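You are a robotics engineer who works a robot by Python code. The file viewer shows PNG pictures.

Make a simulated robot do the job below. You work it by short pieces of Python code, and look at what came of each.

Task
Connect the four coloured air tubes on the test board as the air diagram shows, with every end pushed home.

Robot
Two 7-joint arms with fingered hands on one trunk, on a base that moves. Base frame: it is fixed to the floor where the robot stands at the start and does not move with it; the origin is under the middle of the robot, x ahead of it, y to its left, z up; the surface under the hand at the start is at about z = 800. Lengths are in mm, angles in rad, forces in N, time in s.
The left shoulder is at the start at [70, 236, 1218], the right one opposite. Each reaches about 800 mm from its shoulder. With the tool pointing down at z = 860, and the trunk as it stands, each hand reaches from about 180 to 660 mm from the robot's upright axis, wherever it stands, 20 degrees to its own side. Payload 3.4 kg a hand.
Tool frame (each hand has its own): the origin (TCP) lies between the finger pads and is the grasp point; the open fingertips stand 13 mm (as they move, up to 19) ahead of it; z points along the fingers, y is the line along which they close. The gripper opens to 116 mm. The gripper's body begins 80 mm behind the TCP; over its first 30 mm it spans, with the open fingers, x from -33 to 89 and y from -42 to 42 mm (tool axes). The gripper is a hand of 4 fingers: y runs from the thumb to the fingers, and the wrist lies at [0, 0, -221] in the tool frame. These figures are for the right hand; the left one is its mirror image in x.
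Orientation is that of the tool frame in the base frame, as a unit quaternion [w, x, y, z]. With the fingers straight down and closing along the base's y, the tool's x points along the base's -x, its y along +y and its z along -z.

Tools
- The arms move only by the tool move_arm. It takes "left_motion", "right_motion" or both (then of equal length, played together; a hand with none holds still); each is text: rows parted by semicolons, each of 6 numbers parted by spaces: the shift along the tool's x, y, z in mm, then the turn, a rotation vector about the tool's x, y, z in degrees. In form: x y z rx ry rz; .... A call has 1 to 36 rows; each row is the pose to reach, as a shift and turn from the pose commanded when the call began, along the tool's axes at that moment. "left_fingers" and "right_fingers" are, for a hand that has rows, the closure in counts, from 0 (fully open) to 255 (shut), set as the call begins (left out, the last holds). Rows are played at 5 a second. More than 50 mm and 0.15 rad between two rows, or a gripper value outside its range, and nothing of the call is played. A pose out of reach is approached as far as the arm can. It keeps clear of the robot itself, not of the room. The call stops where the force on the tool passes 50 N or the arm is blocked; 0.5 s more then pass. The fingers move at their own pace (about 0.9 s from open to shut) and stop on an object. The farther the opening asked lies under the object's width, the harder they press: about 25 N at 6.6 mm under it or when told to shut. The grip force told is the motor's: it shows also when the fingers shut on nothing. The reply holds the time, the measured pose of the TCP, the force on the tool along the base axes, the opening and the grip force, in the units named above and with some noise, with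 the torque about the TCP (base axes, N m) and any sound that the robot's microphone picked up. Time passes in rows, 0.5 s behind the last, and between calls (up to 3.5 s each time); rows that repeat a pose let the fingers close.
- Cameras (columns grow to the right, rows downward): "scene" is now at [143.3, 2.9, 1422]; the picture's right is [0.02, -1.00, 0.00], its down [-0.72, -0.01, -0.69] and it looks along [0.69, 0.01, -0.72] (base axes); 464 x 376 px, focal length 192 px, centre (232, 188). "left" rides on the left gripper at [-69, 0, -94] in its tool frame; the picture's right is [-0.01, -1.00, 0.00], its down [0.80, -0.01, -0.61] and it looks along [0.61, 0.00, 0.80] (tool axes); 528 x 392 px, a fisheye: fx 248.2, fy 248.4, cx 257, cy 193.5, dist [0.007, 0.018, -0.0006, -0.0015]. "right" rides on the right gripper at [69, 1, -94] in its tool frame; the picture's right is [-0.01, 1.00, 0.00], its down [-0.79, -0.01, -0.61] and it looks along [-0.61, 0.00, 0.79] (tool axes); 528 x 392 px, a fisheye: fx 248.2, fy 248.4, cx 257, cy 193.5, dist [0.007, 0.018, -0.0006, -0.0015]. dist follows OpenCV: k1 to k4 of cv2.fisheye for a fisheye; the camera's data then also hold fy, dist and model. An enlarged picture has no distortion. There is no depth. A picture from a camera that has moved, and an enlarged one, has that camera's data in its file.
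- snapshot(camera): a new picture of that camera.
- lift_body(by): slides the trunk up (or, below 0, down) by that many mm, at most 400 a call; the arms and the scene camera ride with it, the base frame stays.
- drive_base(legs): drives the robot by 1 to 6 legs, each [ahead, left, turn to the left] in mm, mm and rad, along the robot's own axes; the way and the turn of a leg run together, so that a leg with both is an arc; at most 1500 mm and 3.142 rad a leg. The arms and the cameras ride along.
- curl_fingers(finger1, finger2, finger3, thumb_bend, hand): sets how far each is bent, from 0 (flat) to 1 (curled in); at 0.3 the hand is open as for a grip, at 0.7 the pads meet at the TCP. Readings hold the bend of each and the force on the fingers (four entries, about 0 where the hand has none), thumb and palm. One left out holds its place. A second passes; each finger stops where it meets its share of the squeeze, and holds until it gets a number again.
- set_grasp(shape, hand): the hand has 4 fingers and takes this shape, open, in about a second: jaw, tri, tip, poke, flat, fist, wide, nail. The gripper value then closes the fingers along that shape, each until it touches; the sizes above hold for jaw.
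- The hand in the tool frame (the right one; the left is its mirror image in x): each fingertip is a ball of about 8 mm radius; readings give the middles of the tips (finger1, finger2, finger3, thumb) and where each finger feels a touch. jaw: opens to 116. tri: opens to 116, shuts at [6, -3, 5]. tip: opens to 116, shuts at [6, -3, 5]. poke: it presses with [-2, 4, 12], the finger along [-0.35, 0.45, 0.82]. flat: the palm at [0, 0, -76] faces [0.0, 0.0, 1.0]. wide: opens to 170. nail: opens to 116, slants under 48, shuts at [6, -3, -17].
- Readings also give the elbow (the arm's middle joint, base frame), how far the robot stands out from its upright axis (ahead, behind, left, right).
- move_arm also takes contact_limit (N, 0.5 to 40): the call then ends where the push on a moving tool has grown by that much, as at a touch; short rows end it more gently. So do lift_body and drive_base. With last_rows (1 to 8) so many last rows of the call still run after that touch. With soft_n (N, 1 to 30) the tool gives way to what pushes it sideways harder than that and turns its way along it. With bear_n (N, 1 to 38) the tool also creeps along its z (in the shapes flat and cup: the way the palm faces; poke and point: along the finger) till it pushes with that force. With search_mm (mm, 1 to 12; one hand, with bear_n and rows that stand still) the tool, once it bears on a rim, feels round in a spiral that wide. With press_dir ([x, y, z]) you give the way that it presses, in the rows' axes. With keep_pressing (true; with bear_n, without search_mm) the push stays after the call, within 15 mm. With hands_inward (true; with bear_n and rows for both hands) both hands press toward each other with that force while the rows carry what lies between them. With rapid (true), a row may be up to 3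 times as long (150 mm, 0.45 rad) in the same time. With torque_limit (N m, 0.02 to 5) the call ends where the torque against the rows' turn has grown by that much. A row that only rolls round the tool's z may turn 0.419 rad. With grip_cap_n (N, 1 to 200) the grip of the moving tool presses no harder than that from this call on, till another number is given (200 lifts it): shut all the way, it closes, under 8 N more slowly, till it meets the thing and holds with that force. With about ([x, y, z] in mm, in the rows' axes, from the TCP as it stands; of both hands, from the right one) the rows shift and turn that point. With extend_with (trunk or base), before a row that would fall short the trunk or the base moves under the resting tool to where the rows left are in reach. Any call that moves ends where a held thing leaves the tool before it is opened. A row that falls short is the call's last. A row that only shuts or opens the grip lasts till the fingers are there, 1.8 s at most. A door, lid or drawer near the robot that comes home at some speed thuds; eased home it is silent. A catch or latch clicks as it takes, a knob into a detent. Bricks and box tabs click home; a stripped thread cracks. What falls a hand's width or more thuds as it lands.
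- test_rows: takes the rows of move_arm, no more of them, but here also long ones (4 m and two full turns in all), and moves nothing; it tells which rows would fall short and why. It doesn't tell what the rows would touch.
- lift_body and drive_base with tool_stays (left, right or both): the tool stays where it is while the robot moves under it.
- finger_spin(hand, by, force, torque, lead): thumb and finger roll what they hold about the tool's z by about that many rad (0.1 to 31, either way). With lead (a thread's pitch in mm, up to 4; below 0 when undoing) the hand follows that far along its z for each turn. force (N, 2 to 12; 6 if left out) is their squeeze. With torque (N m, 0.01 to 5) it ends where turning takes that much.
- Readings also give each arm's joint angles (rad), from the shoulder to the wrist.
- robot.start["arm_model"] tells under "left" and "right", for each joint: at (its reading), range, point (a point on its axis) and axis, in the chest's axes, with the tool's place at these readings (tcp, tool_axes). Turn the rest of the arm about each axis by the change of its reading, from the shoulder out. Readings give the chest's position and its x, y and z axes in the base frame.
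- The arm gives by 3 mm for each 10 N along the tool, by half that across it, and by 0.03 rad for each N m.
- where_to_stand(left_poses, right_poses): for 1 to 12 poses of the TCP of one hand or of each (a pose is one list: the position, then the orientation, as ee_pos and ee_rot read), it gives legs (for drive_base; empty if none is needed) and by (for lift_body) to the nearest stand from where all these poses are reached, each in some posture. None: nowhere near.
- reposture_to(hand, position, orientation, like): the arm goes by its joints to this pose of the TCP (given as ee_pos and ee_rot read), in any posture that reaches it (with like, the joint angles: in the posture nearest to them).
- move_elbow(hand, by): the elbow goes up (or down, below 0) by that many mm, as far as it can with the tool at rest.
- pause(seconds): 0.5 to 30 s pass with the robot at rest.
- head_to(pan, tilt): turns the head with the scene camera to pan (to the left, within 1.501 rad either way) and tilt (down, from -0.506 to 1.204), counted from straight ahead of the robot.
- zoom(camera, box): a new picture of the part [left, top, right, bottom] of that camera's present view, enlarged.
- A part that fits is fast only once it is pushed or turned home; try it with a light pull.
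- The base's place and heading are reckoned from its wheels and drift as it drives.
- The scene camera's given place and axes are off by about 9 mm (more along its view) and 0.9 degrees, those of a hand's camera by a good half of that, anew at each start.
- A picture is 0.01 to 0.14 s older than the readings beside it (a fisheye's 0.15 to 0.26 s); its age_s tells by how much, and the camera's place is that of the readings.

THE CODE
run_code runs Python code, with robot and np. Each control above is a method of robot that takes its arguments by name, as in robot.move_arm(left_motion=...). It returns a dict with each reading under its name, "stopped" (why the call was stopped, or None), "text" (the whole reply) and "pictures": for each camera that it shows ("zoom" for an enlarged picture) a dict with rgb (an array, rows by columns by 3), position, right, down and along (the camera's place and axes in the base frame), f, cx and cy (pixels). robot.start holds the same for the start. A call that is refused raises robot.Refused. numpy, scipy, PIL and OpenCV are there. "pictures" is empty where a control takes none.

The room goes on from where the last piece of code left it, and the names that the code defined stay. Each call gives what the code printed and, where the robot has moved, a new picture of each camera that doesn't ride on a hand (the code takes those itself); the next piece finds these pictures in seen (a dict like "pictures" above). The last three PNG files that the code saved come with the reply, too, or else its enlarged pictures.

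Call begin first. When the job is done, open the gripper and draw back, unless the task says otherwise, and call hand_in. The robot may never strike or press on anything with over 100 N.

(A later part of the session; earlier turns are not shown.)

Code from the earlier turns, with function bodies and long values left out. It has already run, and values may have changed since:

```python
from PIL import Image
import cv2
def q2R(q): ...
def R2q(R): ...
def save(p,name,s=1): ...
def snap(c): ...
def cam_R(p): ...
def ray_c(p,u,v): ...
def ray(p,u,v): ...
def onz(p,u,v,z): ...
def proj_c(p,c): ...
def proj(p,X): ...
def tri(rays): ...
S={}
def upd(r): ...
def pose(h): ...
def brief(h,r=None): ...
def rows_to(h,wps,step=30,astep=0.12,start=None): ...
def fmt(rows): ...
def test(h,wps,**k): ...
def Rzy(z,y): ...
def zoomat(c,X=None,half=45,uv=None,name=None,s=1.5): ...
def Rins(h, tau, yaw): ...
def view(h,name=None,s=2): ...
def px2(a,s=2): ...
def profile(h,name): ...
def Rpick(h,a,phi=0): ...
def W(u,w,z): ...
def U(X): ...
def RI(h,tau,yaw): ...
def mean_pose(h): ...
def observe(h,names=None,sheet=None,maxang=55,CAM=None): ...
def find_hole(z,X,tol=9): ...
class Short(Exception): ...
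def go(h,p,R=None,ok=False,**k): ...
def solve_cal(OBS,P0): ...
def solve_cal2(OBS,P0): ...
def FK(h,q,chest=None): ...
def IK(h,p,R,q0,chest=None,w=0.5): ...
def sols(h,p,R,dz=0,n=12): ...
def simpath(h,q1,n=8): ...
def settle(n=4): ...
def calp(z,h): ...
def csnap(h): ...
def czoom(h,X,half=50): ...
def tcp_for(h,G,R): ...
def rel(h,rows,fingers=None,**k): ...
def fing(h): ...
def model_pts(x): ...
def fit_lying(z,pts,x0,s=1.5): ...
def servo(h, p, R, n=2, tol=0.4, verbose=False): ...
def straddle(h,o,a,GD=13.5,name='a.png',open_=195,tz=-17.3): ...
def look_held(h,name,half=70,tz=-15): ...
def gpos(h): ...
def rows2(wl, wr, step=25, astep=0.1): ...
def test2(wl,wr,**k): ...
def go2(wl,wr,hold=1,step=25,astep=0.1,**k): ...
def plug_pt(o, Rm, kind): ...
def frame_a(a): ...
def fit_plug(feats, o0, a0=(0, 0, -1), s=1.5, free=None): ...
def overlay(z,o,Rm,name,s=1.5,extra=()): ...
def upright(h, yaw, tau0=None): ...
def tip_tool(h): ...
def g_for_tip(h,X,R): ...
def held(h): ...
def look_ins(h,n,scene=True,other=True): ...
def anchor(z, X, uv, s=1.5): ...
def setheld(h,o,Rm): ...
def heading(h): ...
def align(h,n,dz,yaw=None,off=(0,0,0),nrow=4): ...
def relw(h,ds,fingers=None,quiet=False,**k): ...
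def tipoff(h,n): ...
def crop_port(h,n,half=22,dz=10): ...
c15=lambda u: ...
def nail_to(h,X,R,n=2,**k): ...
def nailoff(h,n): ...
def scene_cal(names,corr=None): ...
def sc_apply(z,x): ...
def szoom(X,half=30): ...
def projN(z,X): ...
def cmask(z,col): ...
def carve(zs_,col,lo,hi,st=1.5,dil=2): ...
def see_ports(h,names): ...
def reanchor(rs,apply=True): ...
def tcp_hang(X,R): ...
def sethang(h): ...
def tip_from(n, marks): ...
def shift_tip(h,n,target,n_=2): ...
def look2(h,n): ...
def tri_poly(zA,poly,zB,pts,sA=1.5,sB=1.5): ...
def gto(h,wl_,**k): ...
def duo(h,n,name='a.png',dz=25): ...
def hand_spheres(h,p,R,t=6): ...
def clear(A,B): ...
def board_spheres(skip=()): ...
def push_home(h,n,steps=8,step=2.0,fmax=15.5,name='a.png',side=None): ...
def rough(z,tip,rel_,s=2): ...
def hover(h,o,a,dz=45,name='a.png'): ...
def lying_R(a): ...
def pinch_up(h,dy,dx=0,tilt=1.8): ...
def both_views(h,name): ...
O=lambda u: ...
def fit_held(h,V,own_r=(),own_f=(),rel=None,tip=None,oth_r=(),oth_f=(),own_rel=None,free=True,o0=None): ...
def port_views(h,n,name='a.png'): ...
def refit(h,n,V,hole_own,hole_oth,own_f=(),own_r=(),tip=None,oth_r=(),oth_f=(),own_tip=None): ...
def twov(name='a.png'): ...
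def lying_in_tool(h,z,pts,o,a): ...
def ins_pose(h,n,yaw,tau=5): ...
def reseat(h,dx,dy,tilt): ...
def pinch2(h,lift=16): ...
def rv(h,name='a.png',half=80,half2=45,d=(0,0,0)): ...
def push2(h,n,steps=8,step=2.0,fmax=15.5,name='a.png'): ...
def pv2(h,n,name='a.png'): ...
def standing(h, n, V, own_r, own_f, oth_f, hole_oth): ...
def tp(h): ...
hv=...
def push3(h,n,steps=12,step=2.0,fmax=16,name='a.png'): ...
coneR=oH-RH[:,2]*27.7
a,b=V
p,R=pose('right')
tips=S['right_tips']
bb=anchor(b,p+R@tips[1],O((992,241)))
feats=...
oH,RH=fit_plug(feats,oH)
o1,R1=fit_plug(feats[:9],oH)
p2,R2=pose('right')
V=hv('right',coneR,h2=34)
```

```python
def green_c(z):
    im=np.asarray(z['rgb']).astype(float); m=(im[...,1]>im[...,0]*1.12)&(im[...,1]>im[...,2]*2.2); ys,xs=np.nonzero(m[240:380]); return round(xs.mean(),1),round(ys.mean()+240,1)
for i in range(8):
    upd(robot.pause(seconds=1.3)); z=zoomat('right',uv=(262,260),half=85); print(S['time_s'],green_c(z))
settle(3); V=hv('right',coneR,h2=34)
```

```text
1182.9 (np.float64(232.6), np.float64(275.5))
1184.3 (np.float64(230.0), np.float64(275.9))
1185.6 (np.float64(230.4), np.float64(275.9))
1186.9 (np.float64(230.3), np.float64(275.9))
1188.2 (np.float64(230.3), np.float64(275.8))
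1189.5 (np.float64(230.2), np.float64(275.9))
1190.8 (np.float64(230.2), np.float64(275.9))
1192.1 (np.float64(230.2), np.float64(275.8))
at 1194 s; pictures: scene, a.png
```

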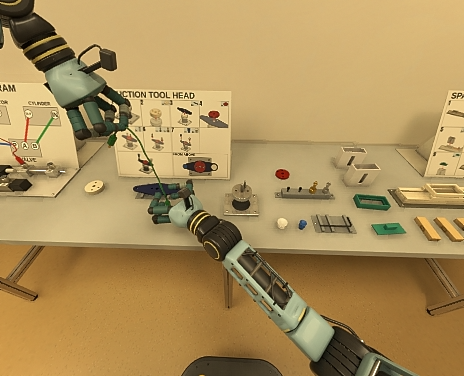

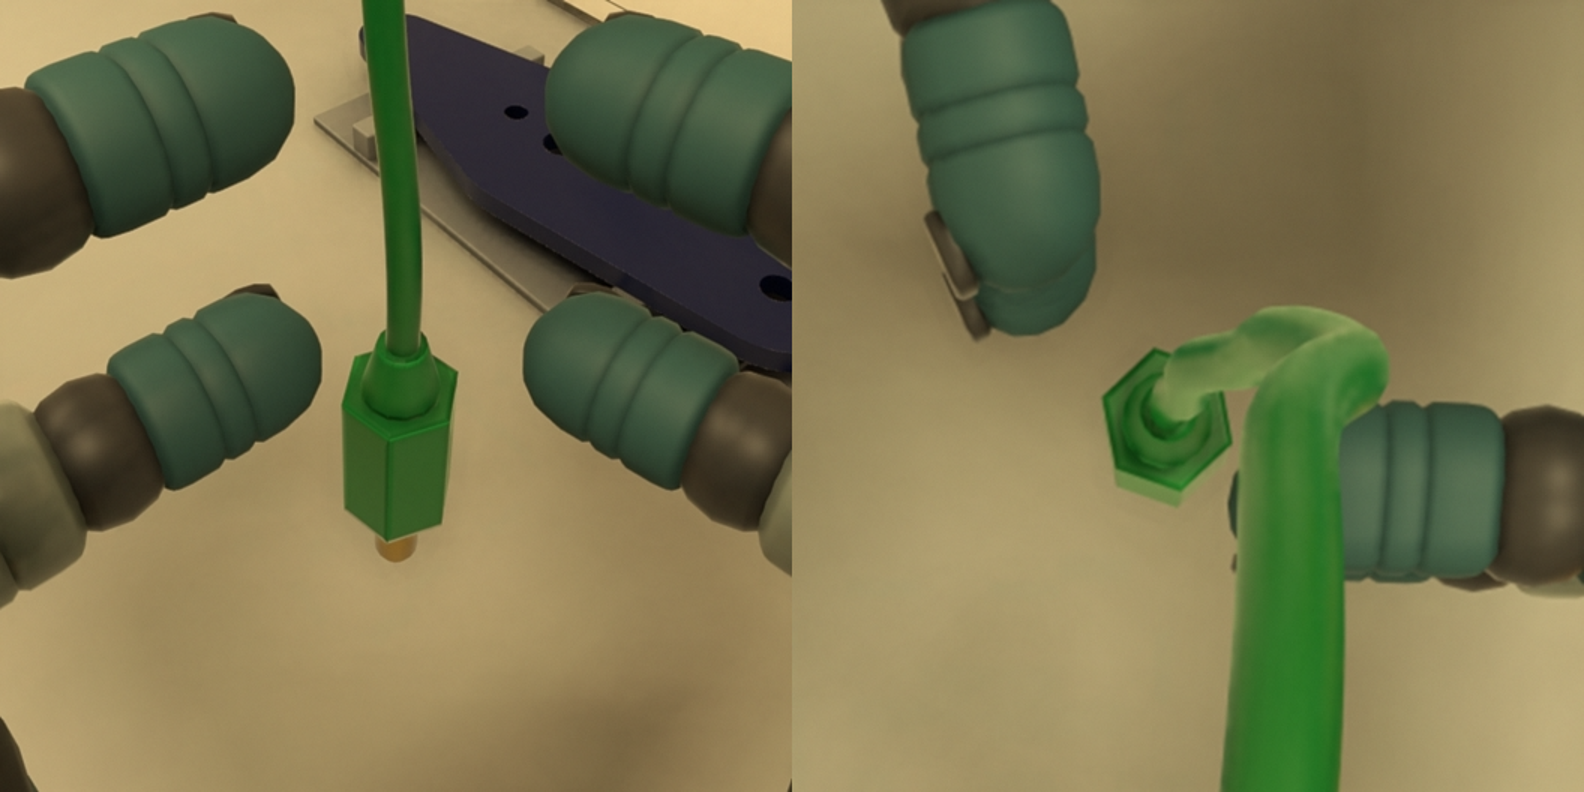

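```python
a,b=V; p,R=pose('right'); tips=S['right_tips']
bb=anchor(b,p+R@tips[1],O((1030,271)))
feats=[(a,'r',u) for u in [(342,404),(388,440),(449,421),(457,371),(353,357)]]+[(a,'f',u) for u in[(344,508),(387,541),(442,523)]]+[(a,'tip',(395,543))]+[(bb,'r',O(u)) for u in [(1102,397),(1113,470),(1180,490),(1232,444),(1155,348)]]+[(bb,'f',O(u)) for u in[(1116,487),(1178,506)]]
oH,RH=fit_plug(feats,oH); print('cone in tool',R.T@(oH-RH[:,2]*27.7-p),R.T@RH[:,2])
o1,R1=fit_plug(feats[:9],oH); print('own only',R.T@(o1-R1[:,2]*27.7-p),R.T@R1[:,2])
```

```text
anchor shift [-0.37  0.14 -0.03]
fit res [0.9 2.  1.8 2.6 2.9 0.8 0.7 1.1 2.5 1.4 2.8 1.8 1.7 1.1 1.9 3.9] view off [0. 0. 0.] tip [ 524.28 -560.73  849.7 ] axis [-0.02  0.05 -1.  ] tilt 3.3
cone in tool [-17.49  -1.39 -16.48] [-1.   -0.05  0.03]
fit res [0.9 0.7 0.2 0.3 0.8 0.6 0.2 0.8 1. ] view off [0. 0. 0.] tip [ 524.65 -559.92  848.84] axis [-0.01  0.06 -1.  ] tilt 3.3
own only [-18.36  -1.85 -15.96] [-1.   -0.04  0.04]
at 1194 s; pictures: none, as the robot has not moved
```

```python
c1=(oH-RH[:,2]*27.7+o1-R1[:,2]*27.7)/2
d=np.array([0.6,-1.9,1.5]); rel('right',[np.r_[d*0.5,0,0,0],np.r_[d,0,0,0],np.r_[d,0,0,0]]); settle(3); p2,R2=pose('right'); e=R2.T@(c1-p2); print(e)
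err=e-np.array([-18.6,0.3,-17.6])
if np.abs(err).max()>0.9:
    rel('right',[np.r_[err,0,0,0]]*2); settle(3); p2,R2=pose('right'); print(R2.T@(c1-p2))
rel('right',[[0]*6]*12,fingers=255,grip_cap_n=15); fing('right'); settle(2); fing('right')
V=hv('right',coneR-[0,0,8],h1=75,h2=34)
```

```text
right t 1194.4 stop None p [ 643.9 -417.2  908.9] z [0.42 0.91 0.  ] y [ 0.91 -0.42  0.  ] F [0.3, 0.5, 0.1] w 23.3 gf 0.0
[-17.74  -0.18 -17.97]
right t 1199.2 stop None p [ 643.7 -417.1  908.9] z [0.42 0.91 0.  ] y [ 0.91 -0.42  0.  ] F [0.7, 0.7, -1.0] w 0.2 gf 15.0
  tips [[18.6, 6.7, -17.6], [-19.5, 8.9, -17.8], [-19.0, -9.0, -18.2], [19.5, -4.5, -18.5]] 
  ff [0.0, 10.5, 11.1, 0.1, 0.1, 0.1] touch [None, [-20.2, 2.9, -16.7], [-20.4, -4.2, -16.8], None] bend [0.76, 0.75, 0.75, 0.55] M [0.0, -0.03, 0.0]
  tips [[18.6, 6.7, -17.6], [-19.5, 8.9, -17.8], [-19.0, -9.0, -18.2], [19.5, -4.5, -18.5]] 
  ff [0.0, 10.5, 11.1, 0.0, 0.0, 0.1] touch [None, [-19.7, 3.3, -17.5], [-20.1, -4.9, -16.9], None] bend [0.76, 0.75, 0.75, 0.55] M [0.03, -0.04, -0.05]
at 1200 s; pictures: scene, a.png
```

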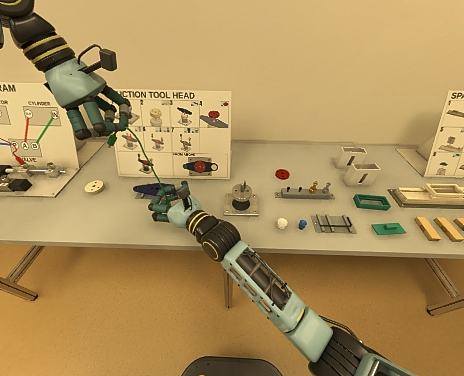

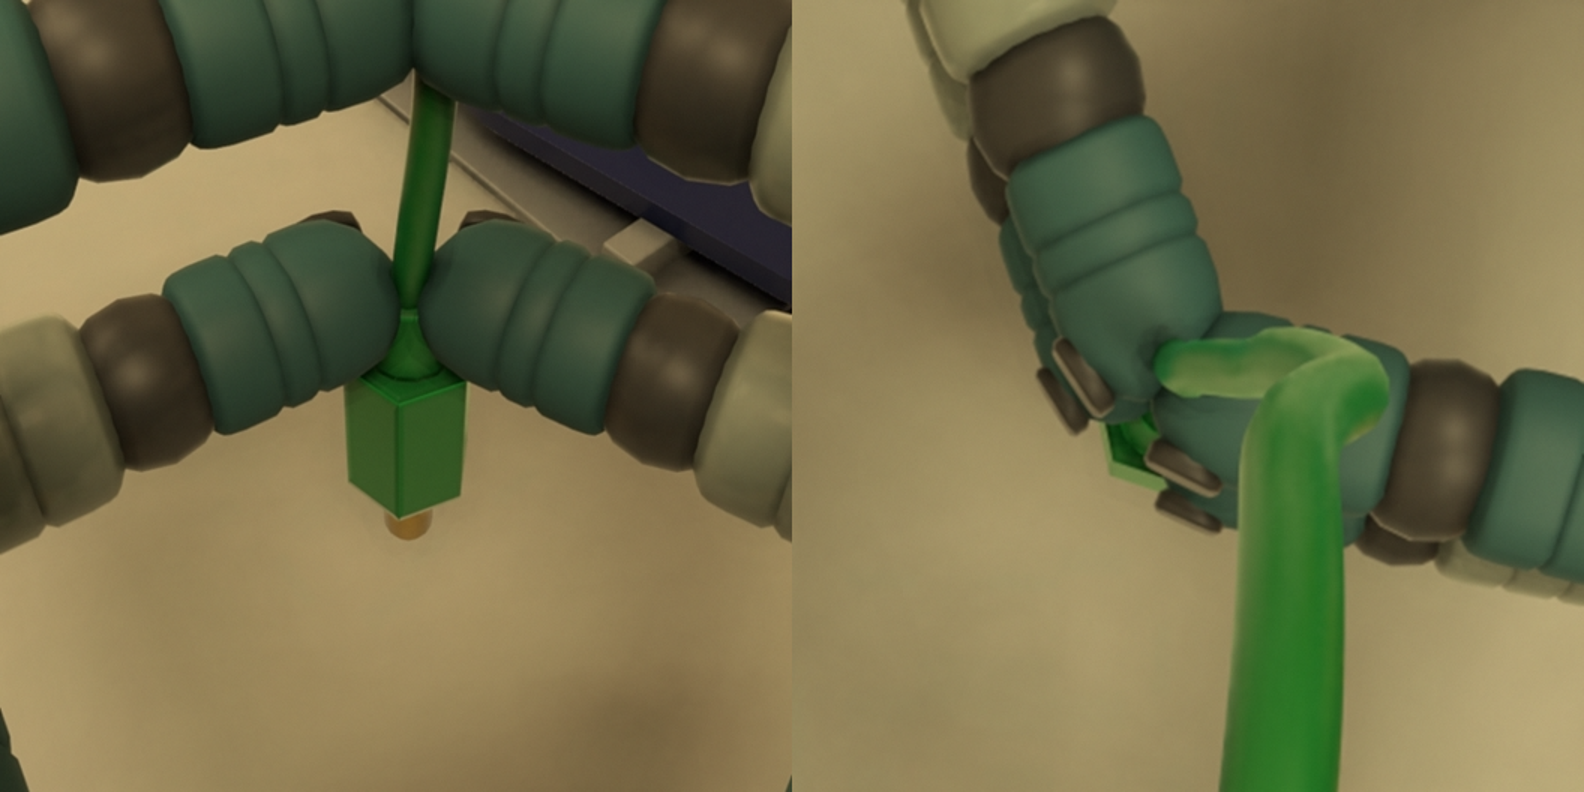

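```python
wl=[(W(530,-440,1040),RI('left',55,-80)),(W(530,-400,970),RI('left',30,-68))]
wr=[(W(515,-570,920),RI('right',8,56)),(W(505,-570,975),RI('right',20,62))]
if test2(wl,wr): go2(wl,wr,step=12,astep=0.06)
r=upd(robot.move_elbow(hand='left',by=-90)); print(S['left_joint angles'],U(np.array(S['left_elbow'])))
wl=[(W(535,-440,905),RI('left',8,-60)),(W(535,-475,893),RI('left',2,-60))]
wr=[(W(500,-565,1012),RI('right',30,66)),(W(500,-565,1012),RI('right',30,66))]
if test2(wl,wr): go2(wl,wr,step=10,astep=0.05)
fing('right'); twov('b.png'); save(szoom(W(520,-510,960),55),'a.png',2)
```

```text
8 rows
every row is in reach
left G [ 528.64 -402.54  967.72] q [1.051, 1.414, -1.004, 1.485, 2.477, -1.229, 0.264] F [0.3, 0.3, -0.1] ff [0.1, 0.1, 0.0, 0.1] elb [ 159.52 -267.49 1076.1 ]
right G [ 504.53 -570.01  975.73] q [0.637, -0.138, -0.782, 1.74, 0.51, -1.025, 1.524] F [0.1, 0.3, -0.4] ff [0.1, 10.5, 10.7, 0.0] elb [ 273.25 -945.37  895.6 ]
[0.461, 1.061, -0.037, 1.485, 2.004, -1.51, 0.489] [ 176.34 -293.33  988.7 ]
7 rows
every row is in reach
left G [ 535.42 -473.89  896.29] q [0.054, 0.67, 0.185, 1.6, 2.115, -1.196, 0.218] F [-0.4, -0.4, -0.6] ff [0.0, 0.1, 0.0, 0.0] elb [ 131.24 -357.78  886.2 ]
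right G [ 499.7  -564.93 1012.02] q [0.869, -0.202, -0.764, 1.634, 0.644, -1.265, 1.557] F [0.3, 0.3, -0.3] ff [0.0, 10.8, 10.9, 0.0] elb [ 312.9  -929.61  942.9 ]
  tips [[18.6, 6.7, -17.6], [-19.0, 7.7, -18.5], [-19.0, -9.0, -18.2], [19.5, -4.5, -18.5]] 
  ff [0.0, 10.8, 10.9, 0.0, 0.1, 0.1] touch [None, [-20.0, 3.4, -16.7], [-20.2, -4.3, -16.8], None] bend [0.76, 0.75, 0.75, 0.55] M [0.01, 0.02, -0.02]
at 1210 s; pictures: scene, b.png, a.png
```

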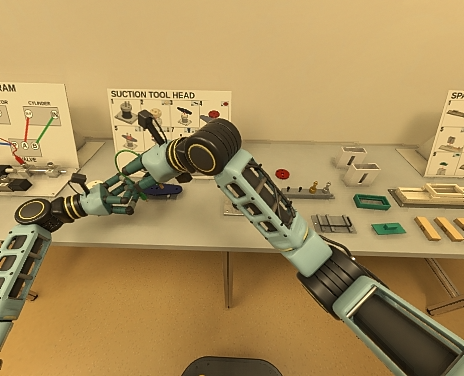

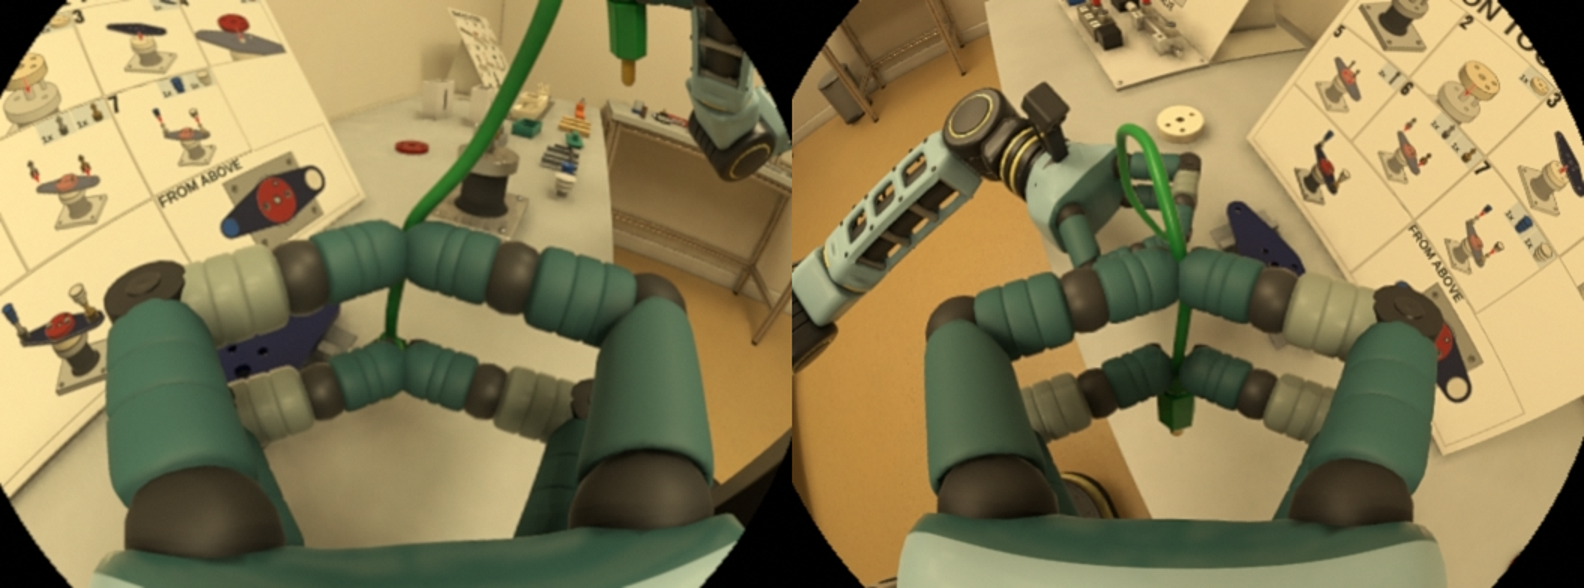

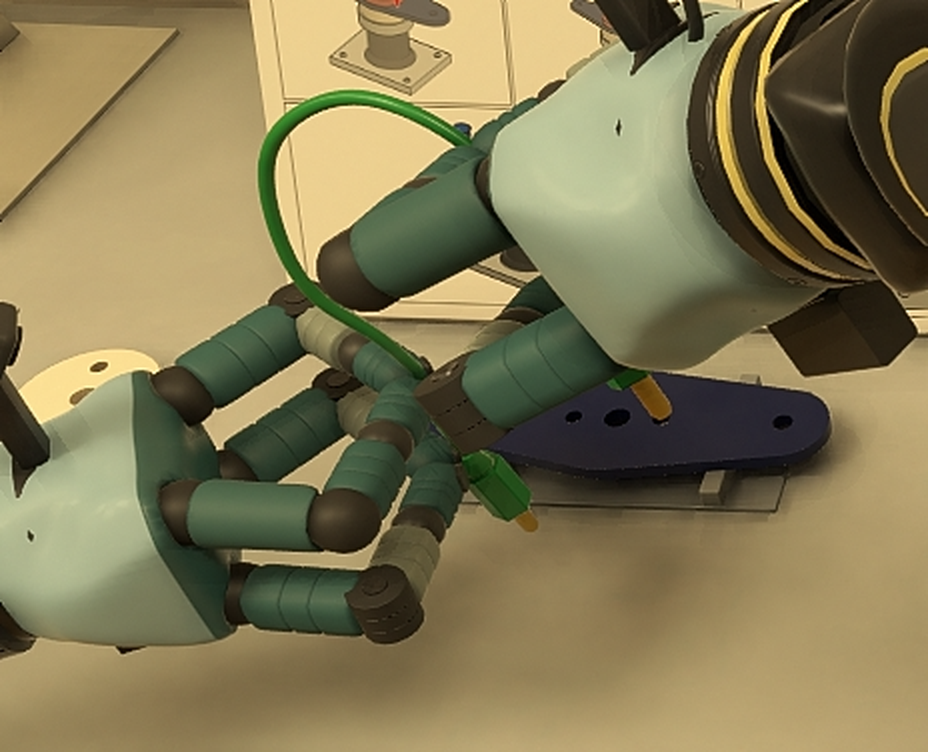

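```python
rel('left',[[0]*6]*4,fingers=160)
rel('left',[[0,0,-d,0,0,0] for d in (8,18,30,30)]); upd(robot.pause(seconds=4)); settle(3); fing('right')
twov('b.png'); zs=szoom(W(525,-490,900),45); save(zs,'a.png',2)
```

```text
left t 1211.5 stop None p [ 639.1 -357.6  914.7] z [ 0.68 -0.73 -0.03] y [ 0.73  0.68 -0.  ] F [0.3, -0.9, -0.5] w 42.9 gf 0.1
left t 1213.0 stop None p [ 618.4 -336.2  913. ] z [ 0.68 -0.73 -0.03] y [ 0.73  0.68 -0.  ] F [-1.1, -0.3, 1.0] w 42.9 gf 0.1
  tips [[18.6, 6.7, -17.6], [-19.0, 7.7, -18.5], [-19.0, -9.0, -18.2], [18.6, -6.2, -18.5]] 
  ff [0.0, 11.8, 11.7, 0.0, 0.0, 0.1] touch [None, [-19.8, 3.1, -17.4], [-20.2, -3.5, -16.5], None] bend [0.76, 0.75, 0.75, 0.55] M [-0.01, 0.04, 0.01]
at 1220 s; pictures: scene, b.png, a.png
```

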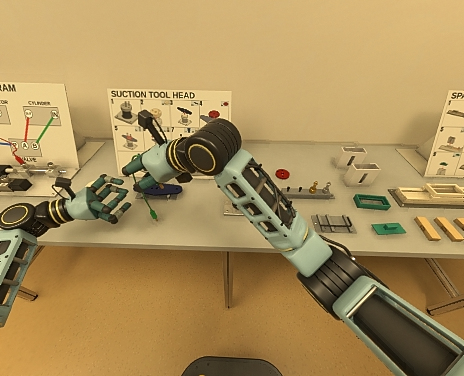

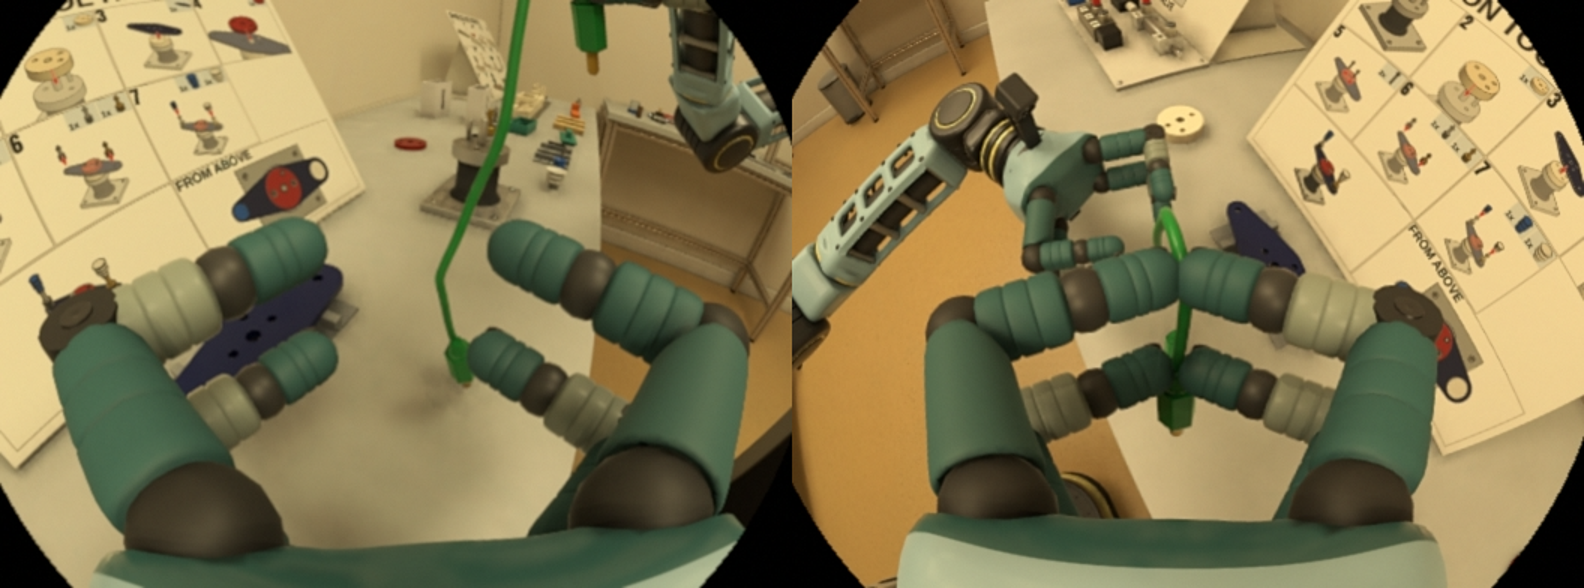

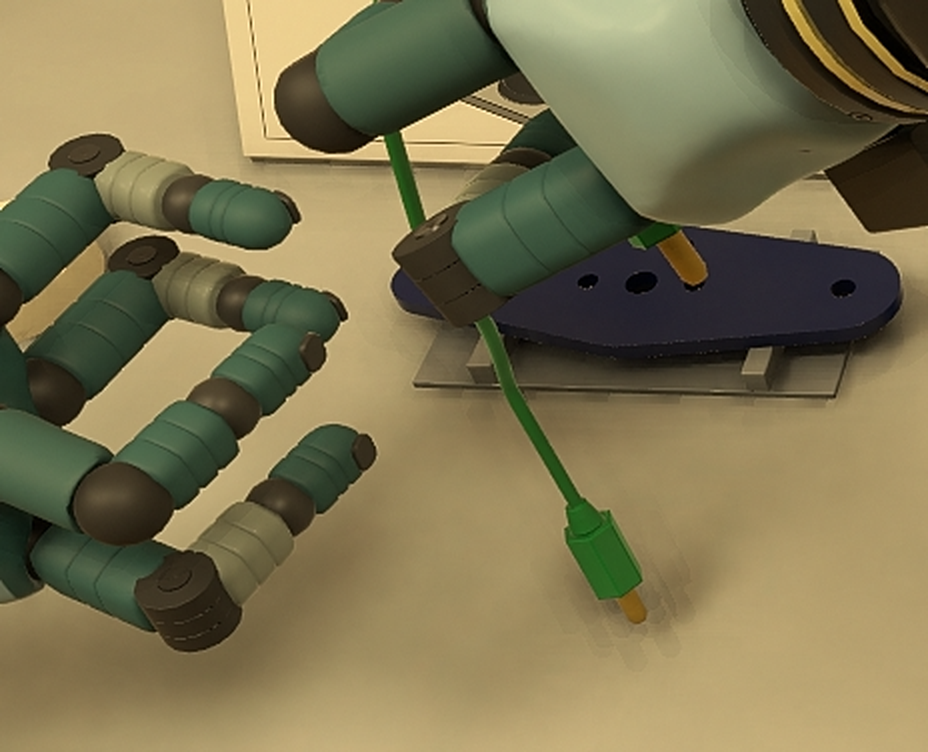

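```python
relw('right',[[0,0,d] for d in (3,8,14,20,26,31,34,35,35)]); upd(robot.pause(seconds=4)); settle(3)
X0=W(512,-505,895)
a=czoom('left',X0,half=60); b=szoom(X0,22)
im=np.zeros((792,1584,3),np.uint8); im[:,:792]=cv2.resize(np.asarray(a['rgb']).astype(np.uint8),(792,792),interpolation=cv2.INTER_CUBIC)
ib=cv2.resize(np.asarray(b['rgb']).astype(np.uint8),None,fx=1.5,fy=1.5,interpolation=cv2.INTER_CUBIC); im[:ib.shape[0],792:792+ib.shape[1]]=ib
Image.fromarray(im).save('a.png')
```

```text
at 1228 s; pictures: scene, a.png
```

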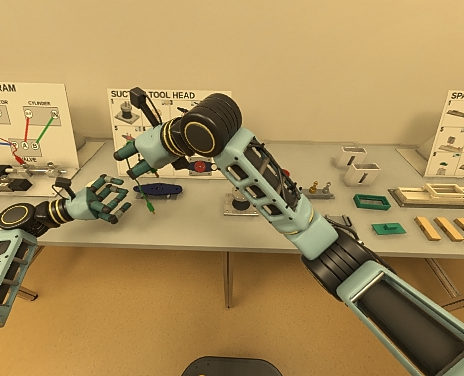

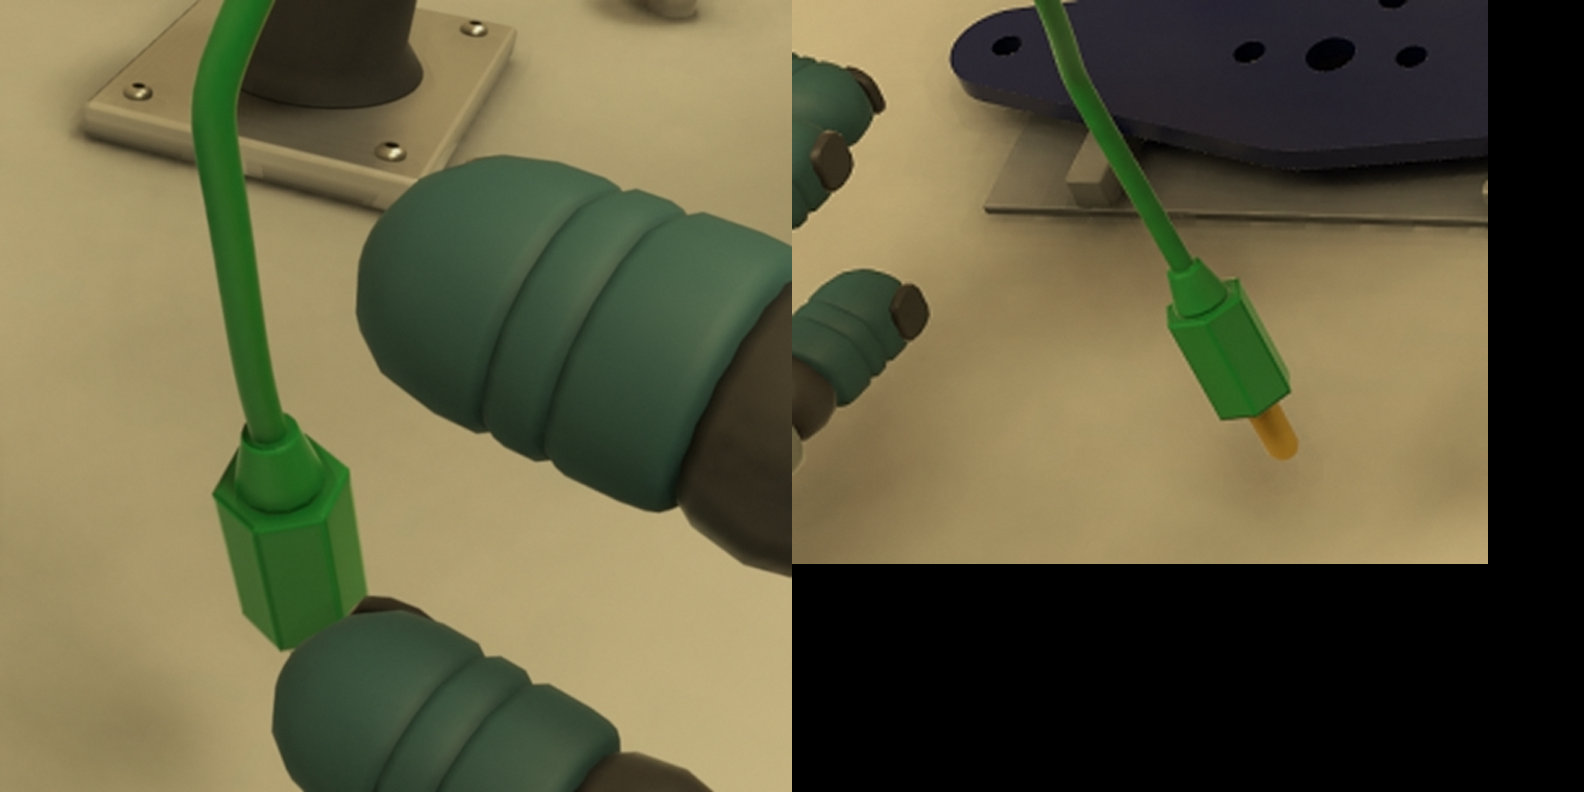

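```python
feats=[(a,'r',u) for u in [(213,494),(252,532),(326,526),(350,470)]]+[(a,'f',u) for u in[(243,613),(282,651),(367,594)]]+[(a,'rel',(268,434))]+[(b,'r',O(u)) for u in [(1168,321),(1240,281),(1205,328)]]+[(b,'f',O(u)) for u in[(1222,418),(1256,415),(1290,392)]]+[(b,'tip',O((1285,449)))]
X,e=tri([ray(a,*px2((268,434),1.5)),ray(b,*px2(O((1183,267)),1.5))]); print(U(X),e)
oH,RH=fit_plug(feats,X-[0,0,30],free=b); coneL=oH-RH[:,2]*27.7; print(U(coneL))
tb=tri_poly(b,[O(u) for u in [(1183,267),(1140,195),(1090,108),(1066,58),(1045,5)]],a,[(250,340),(232,240),(216,130),(228,50)])
# align the hand's x with the line cone -> tube 38 mm up
T38=min(tb,key=lambda x:abs(np.linalg.norm(x-coneL)-38)); ax=(coneL-T38)/np.linalg.norm(coneL-T38); print(U(ax),[round(np.linalg.norm(x-coneL)) for x in tb])
def Rline(h,ax,yaw):
    x=ax if h=='left' else -ax; fwd=W(np.cos(np.radians(yaw)),np.sin(np.radians(yaw)),0); z=fwd-x*(fwd@x); z/=np.linalg.norm(z); return np.array([x,np.cross(z,x),z]).T
for yaw in(-45,-60,-75):
    Rg=Rline('left',ax,yaw); pg=coneL-Rg@np.array([19,0,-17.5]); print(yaw,U(Rg[:,2]),U(Rg[:,1]),Rg.T@RH[:,2],clear(hand_spheres('left',pg,Rg,25),hand_spheres('right',*pose('right'),8)),min(s[0][2]-s[1] for s in hand_spheres('left',pg,Rg,25)))
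```

```text
[ 521.62 -507.17  886.12] [0.3332302996030056, 0.3332302996029763]
fit res [0.3 0.3 3.5 0.5 0.8 1.4 1.2 1.6 2.6 3.4 4.6 1.  1.1 1.4 3.2] view off [0.75 1.69 0.68] tip [ 512.13 -518.63  843.2 ] axis [-0.21 -0.23 -0.95] tilt 18.3
[ 520.9  -508.86  882.99]
(250, 340) -> [357. 210.] [ 524.22 -504.21  898.71] res 0.1 right tool [-114.82   -3.91  112.15]
(232, 240) -> [324. 153.] [ 526.68 -501.4   910.74] res 0.0 right tool [-102.6    -2.78  109.26]
(216, 130) -> [293.  98.] [ 528.86 -499.06  922.33] res 0.1 right tool [-91.05  -1.7  106.13]
(228, 50) -> [278.  67.] [ 528.85 -499.03  929.82] res 0.0 right tool [-84.54  -1.7  102.43]
[-0.19 -0.24 -0.95] [17, 29, 41, 49]
-45 [ 0.71 -0.7   0.03] [ 0.67  0.67 -0.3 ] [ 1.   -0.01 -0.01] (91.7, 'up-k', 'lo-') 849.5114948999188
-60 [ 0.52 -0.85  0.1 ] [ 0.83  0.48 -0.29] [ 1.   -0.01 -0.01] (100.1, 'up-k', 'lo-') 841.8405671735354
-75 [ 0.3  -0.94  0.17] [ 0.93  0.25 -0.25] [ 1.   -0.02 -0.01] (111.2, 'up-k', 'lo-') 827.8005526622399
at 1228 s; pictures: none, as the robot has not moved
```

```python
Rg=Rline('left',ax,-48); pg=coneL-Rg@np.array([19,0,-17.5])
t=test('left',[(pg-Rg[:,2]*50,Rg),(pg,Rg)],step=20,astep=0.08); print(t.split('\n')[0])
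if 'fall short' not in t:
    go('left',pg-Rg[:,2]*50,Rg,step=10,astep=0.06,fingers=180,quiet=True,contact_limit=4)
    go('left',pg-Rg[:,2]*3,Rg,step=6,quiet=True,contact_limit=3); settle(4); print(S['left_joint angles'])
    def hv2(h,X,name='a.png'):
        a=czoom(h,X,half=85); b=szoom(X,22)
        im=np.zeros((792,1584,3),np.uint8); im[:,:792]=cv2.resize(np.asarray(a['rgb']).astype(np.uint8),(792,792),interpolation=cv2.INTER_CUBIC)
        ib=cv2.resize(np.asarray(b['rgb']).astype(np.uint8),None,fx=1.5,fy=1.5,interpolation=cv2.INTER_CUBIC); im[:ib.shape[0],792:792+ib.shape[1]]=ib
        Image.fromarray(im).save(name); return a,b
    V=hv2('left',coneL); fing('right')
```

```text
every row is in reach
[-0.188, 0.569, 0.216, 1.855, 2.087, -0.86, 0.49]
  tips [[19.6, 6.6, -18.8], [-19.0, 7.7, -18.5], [-19.0, -9.0, -18.2], [18.6, -6.2, -18.5]] 
  ff [0.1, 12.4, 12.1, 0.0, 0.0, 0.0] touch [None, [-20.3, 2.8, -17.5], [-20.2, -4.7, -17.5], None] bend [0.76, 0.75, 0.75, 0.55] M [0.02, 0.0, -0.03]
at 1235 s; pictures: scene, a.png
```

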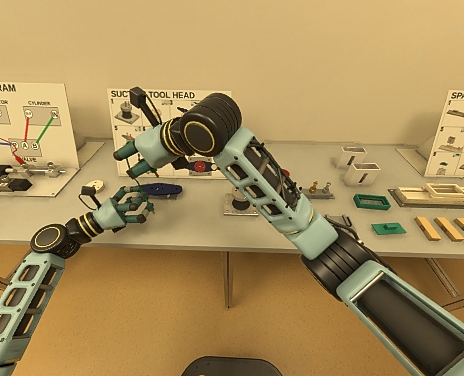

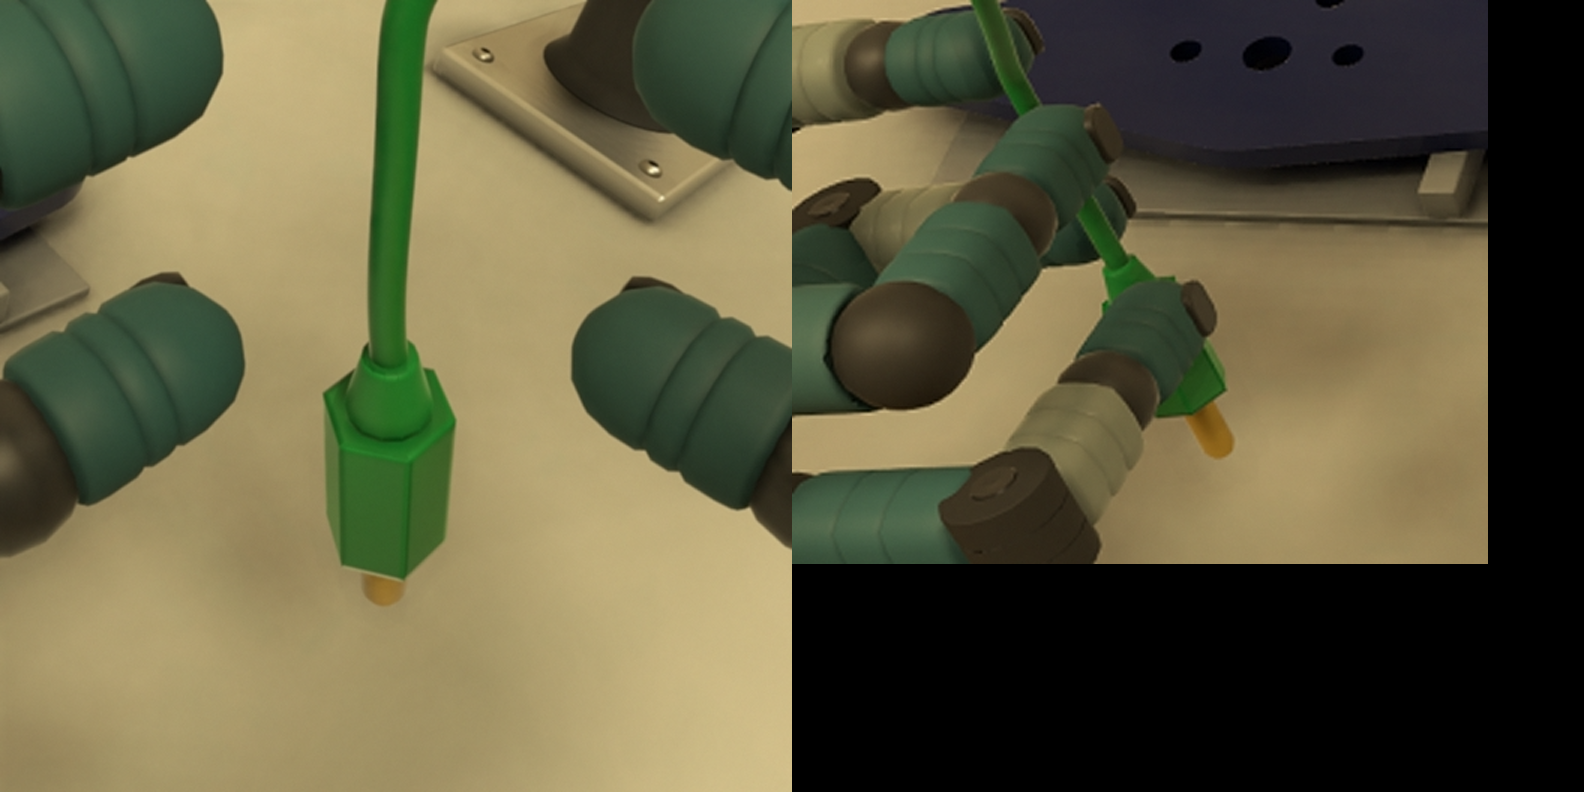

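```python
a,b=V
feats=[(a,'r',u) for u in [(324,393),(340,449),(410,461),(456,421),(434,370)]]+[(a,'f',u) for u in [(341,564),(404,579),(445,539)]]+[(a,'tip',(384,588))]
p,R=pose('left')
o,Rm=fit_plug(feats,coneL+np.array([0,0,-27.]))
cone=o-Rm[:,2]*27.7
print('cone',U(cone),'in tool',R.T@(cone-p),'axis in tool',R.T@Rm[:,2])
V=hv2('left',cone-[0,0,12])
Image.fromarray(overlay(V[0],o,Rm,None)).save('b.png')
```

```text
fit res [0.3 1.3 0.8 0.  0.1 0.7 0.3 0.3 0.3] view off [0. 0. 0.] tip [ 512.01 -518.35  843.55] axis [-0.2  -0.24 -0.95] tilt 18.3
cone [ 520.37 -508.2   883.33] in tool [ 19.66   2.35 -15.31] axis in tool [ 1.   -0.01  0.  ]
at 1235 s; pictures: a.png, b.png
```

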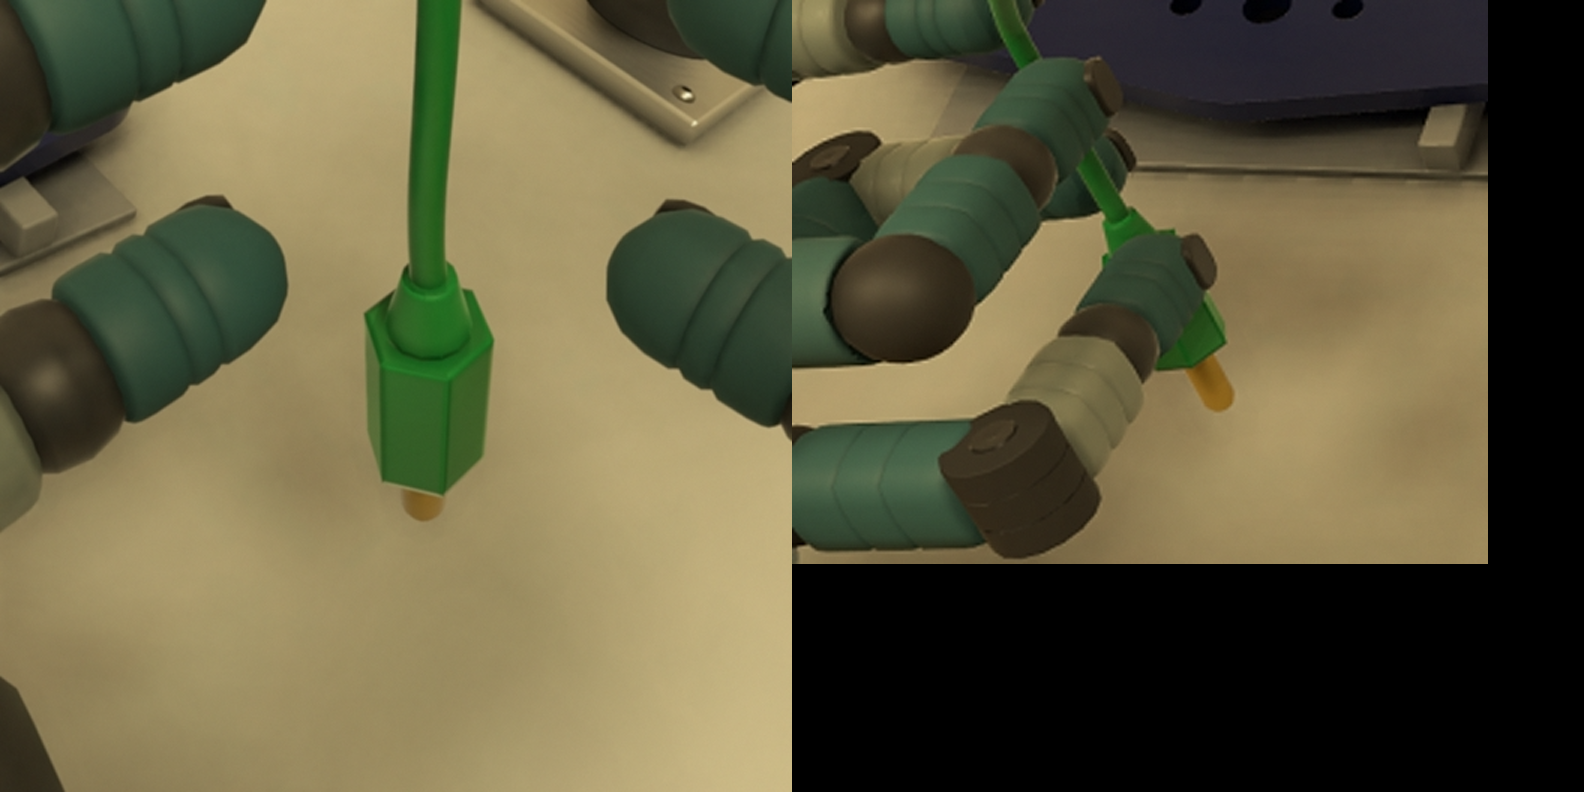

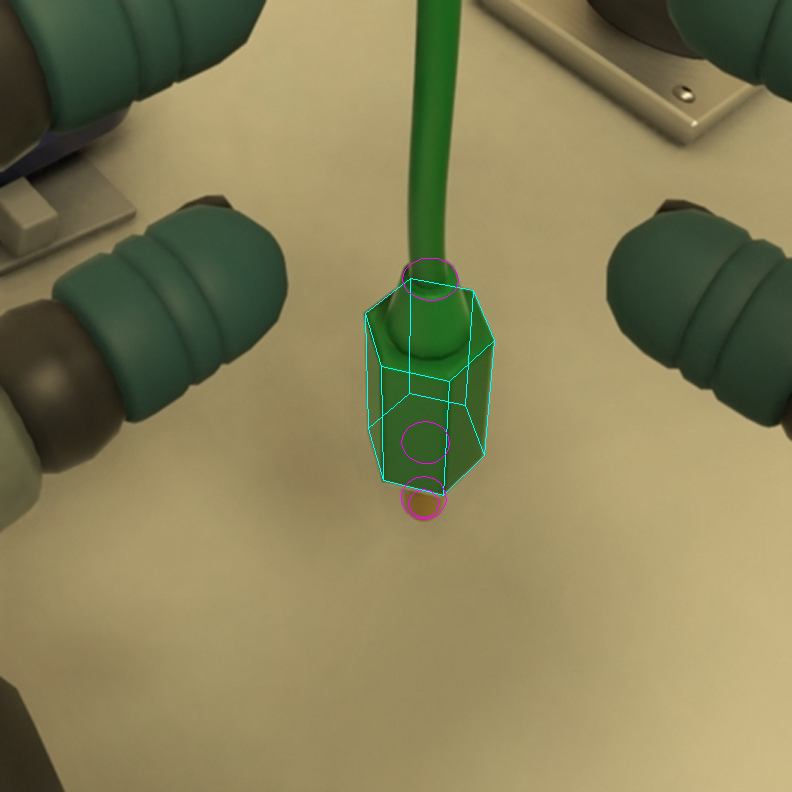

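```python
p,R=pose('left'); d=R.T@(cone-p)-np.array([18.6,0,-17.6]); print(d)
pn=p+R@d
rel('left',[np.r_[d,0,0,0]]*3)
servo('left',pn,R,n=2,tol=0.5)
p,R=pose('left'); print('cone in tool',R.T@(cone-p))
V=hv2('left',cone-[0,0,12])
Image.fromarray(overlay(V[0],o,Rm,None)).save('b.png')
```

```text
[1.06 2.35 2.29]
left t 1235.5 stop None p [ 636.9 -384.9  900.8] z [ 0.82 -0.57  0.04] y [ 0.55  0.77 -0.31] F [0.1, 1.1, -0.3] w 34.8 gf 0.0
cone in tool [ 18.61  -1.41 -18.18]
at 1242 s; pictures: scene, a.png, b.png
```

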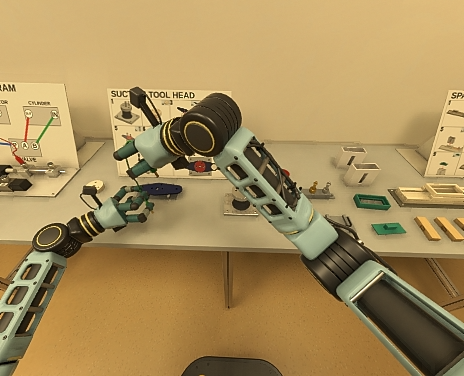

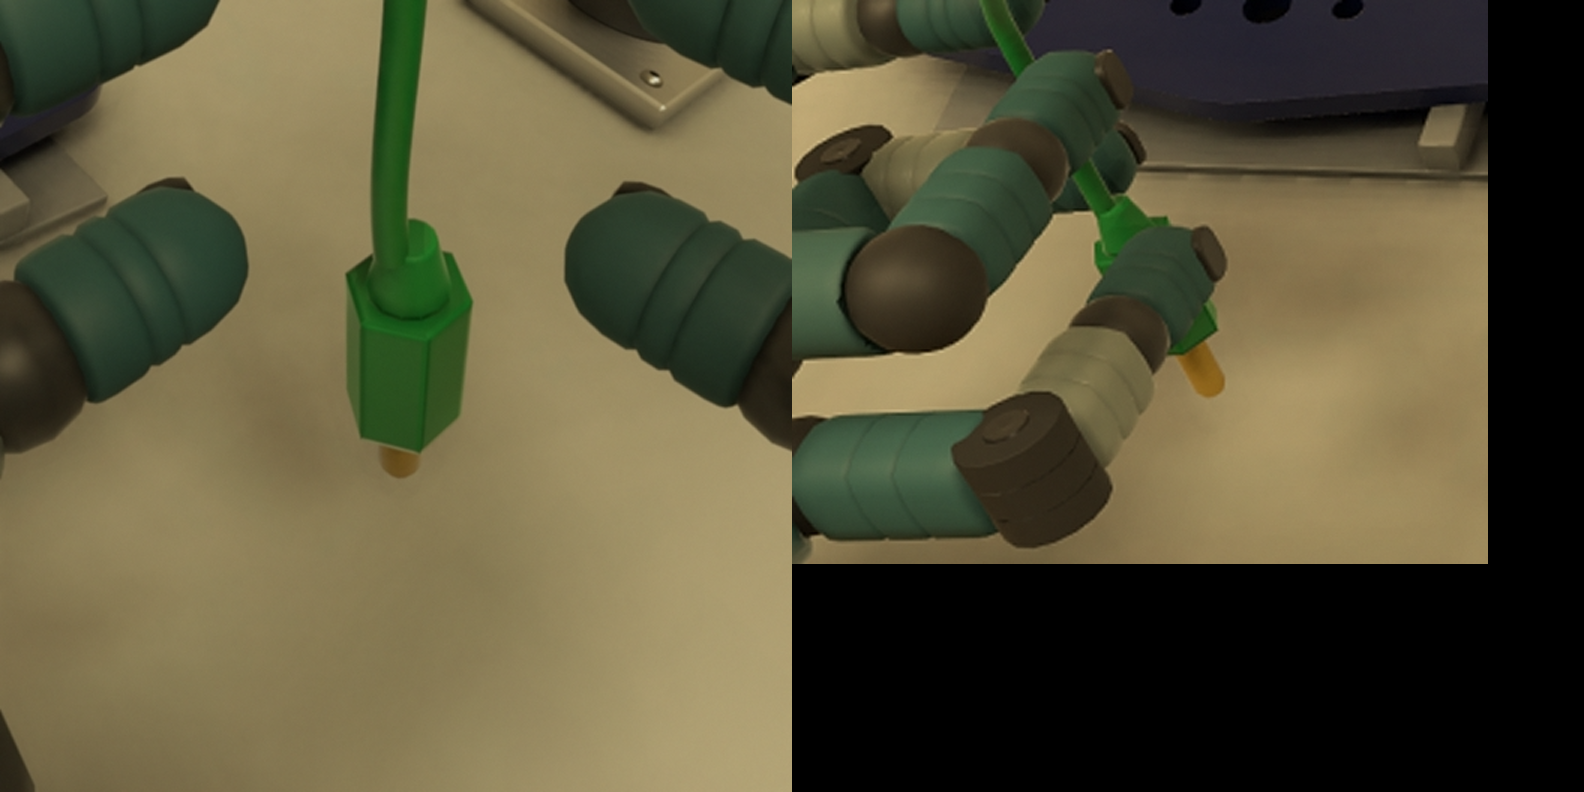

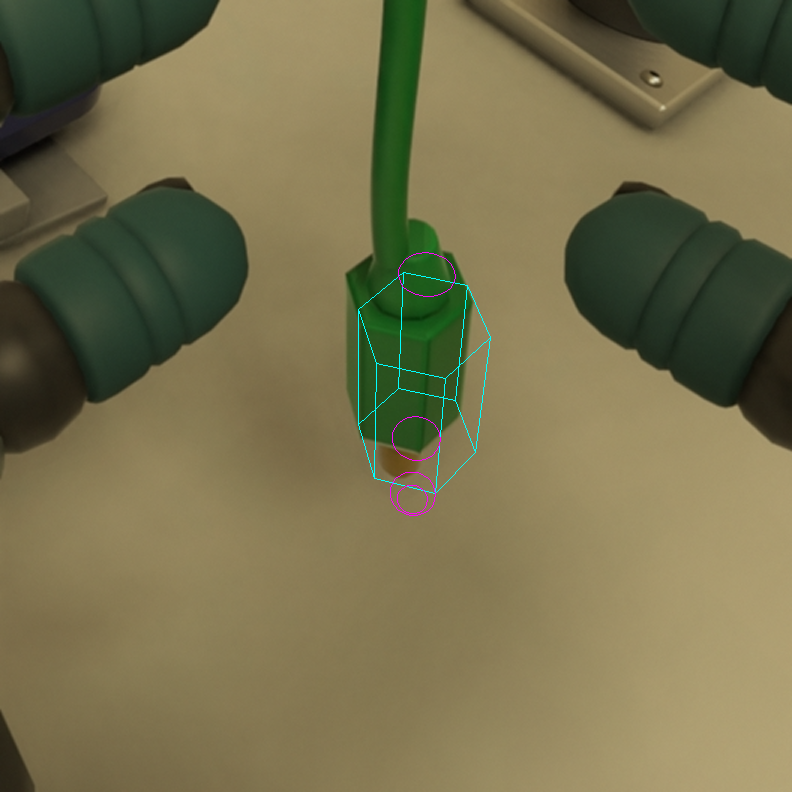

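```python
tiles=[]
upd(robot.pause(seconds=5))
for i in range(6):
    upd(robot.pause(seconds=0.7))
    z=czoom('left',cone-[0,0,12],half=85)
    tiles.append(cv2.resize(overlay(z,o,Rm,None),(528,528)))
Image.fromarray(np.vstack([np.hstack(tiles[:3]),np.hstack(tiles[3:])])).save('a.png')
fing('right')
```

```text
tips [[19.1, 5.6, -18.5], [-19.0, 7.7, -18.5], [-19.0, -9.0, -18.2], [18.6, -6.2, -18.5]] 
  ff [0.0, 12.8, 12.4, 0.1, 0.0, 0.0] touch [None, [-20.2, 3.8, -17.0], [-20.0, -3.7, -17.1], None] bend [0.76, 0.75, 0.75, 0.55] M [-0.03, -0.01, 0.02]
at 1255 s; pictures: scene, a.png
```

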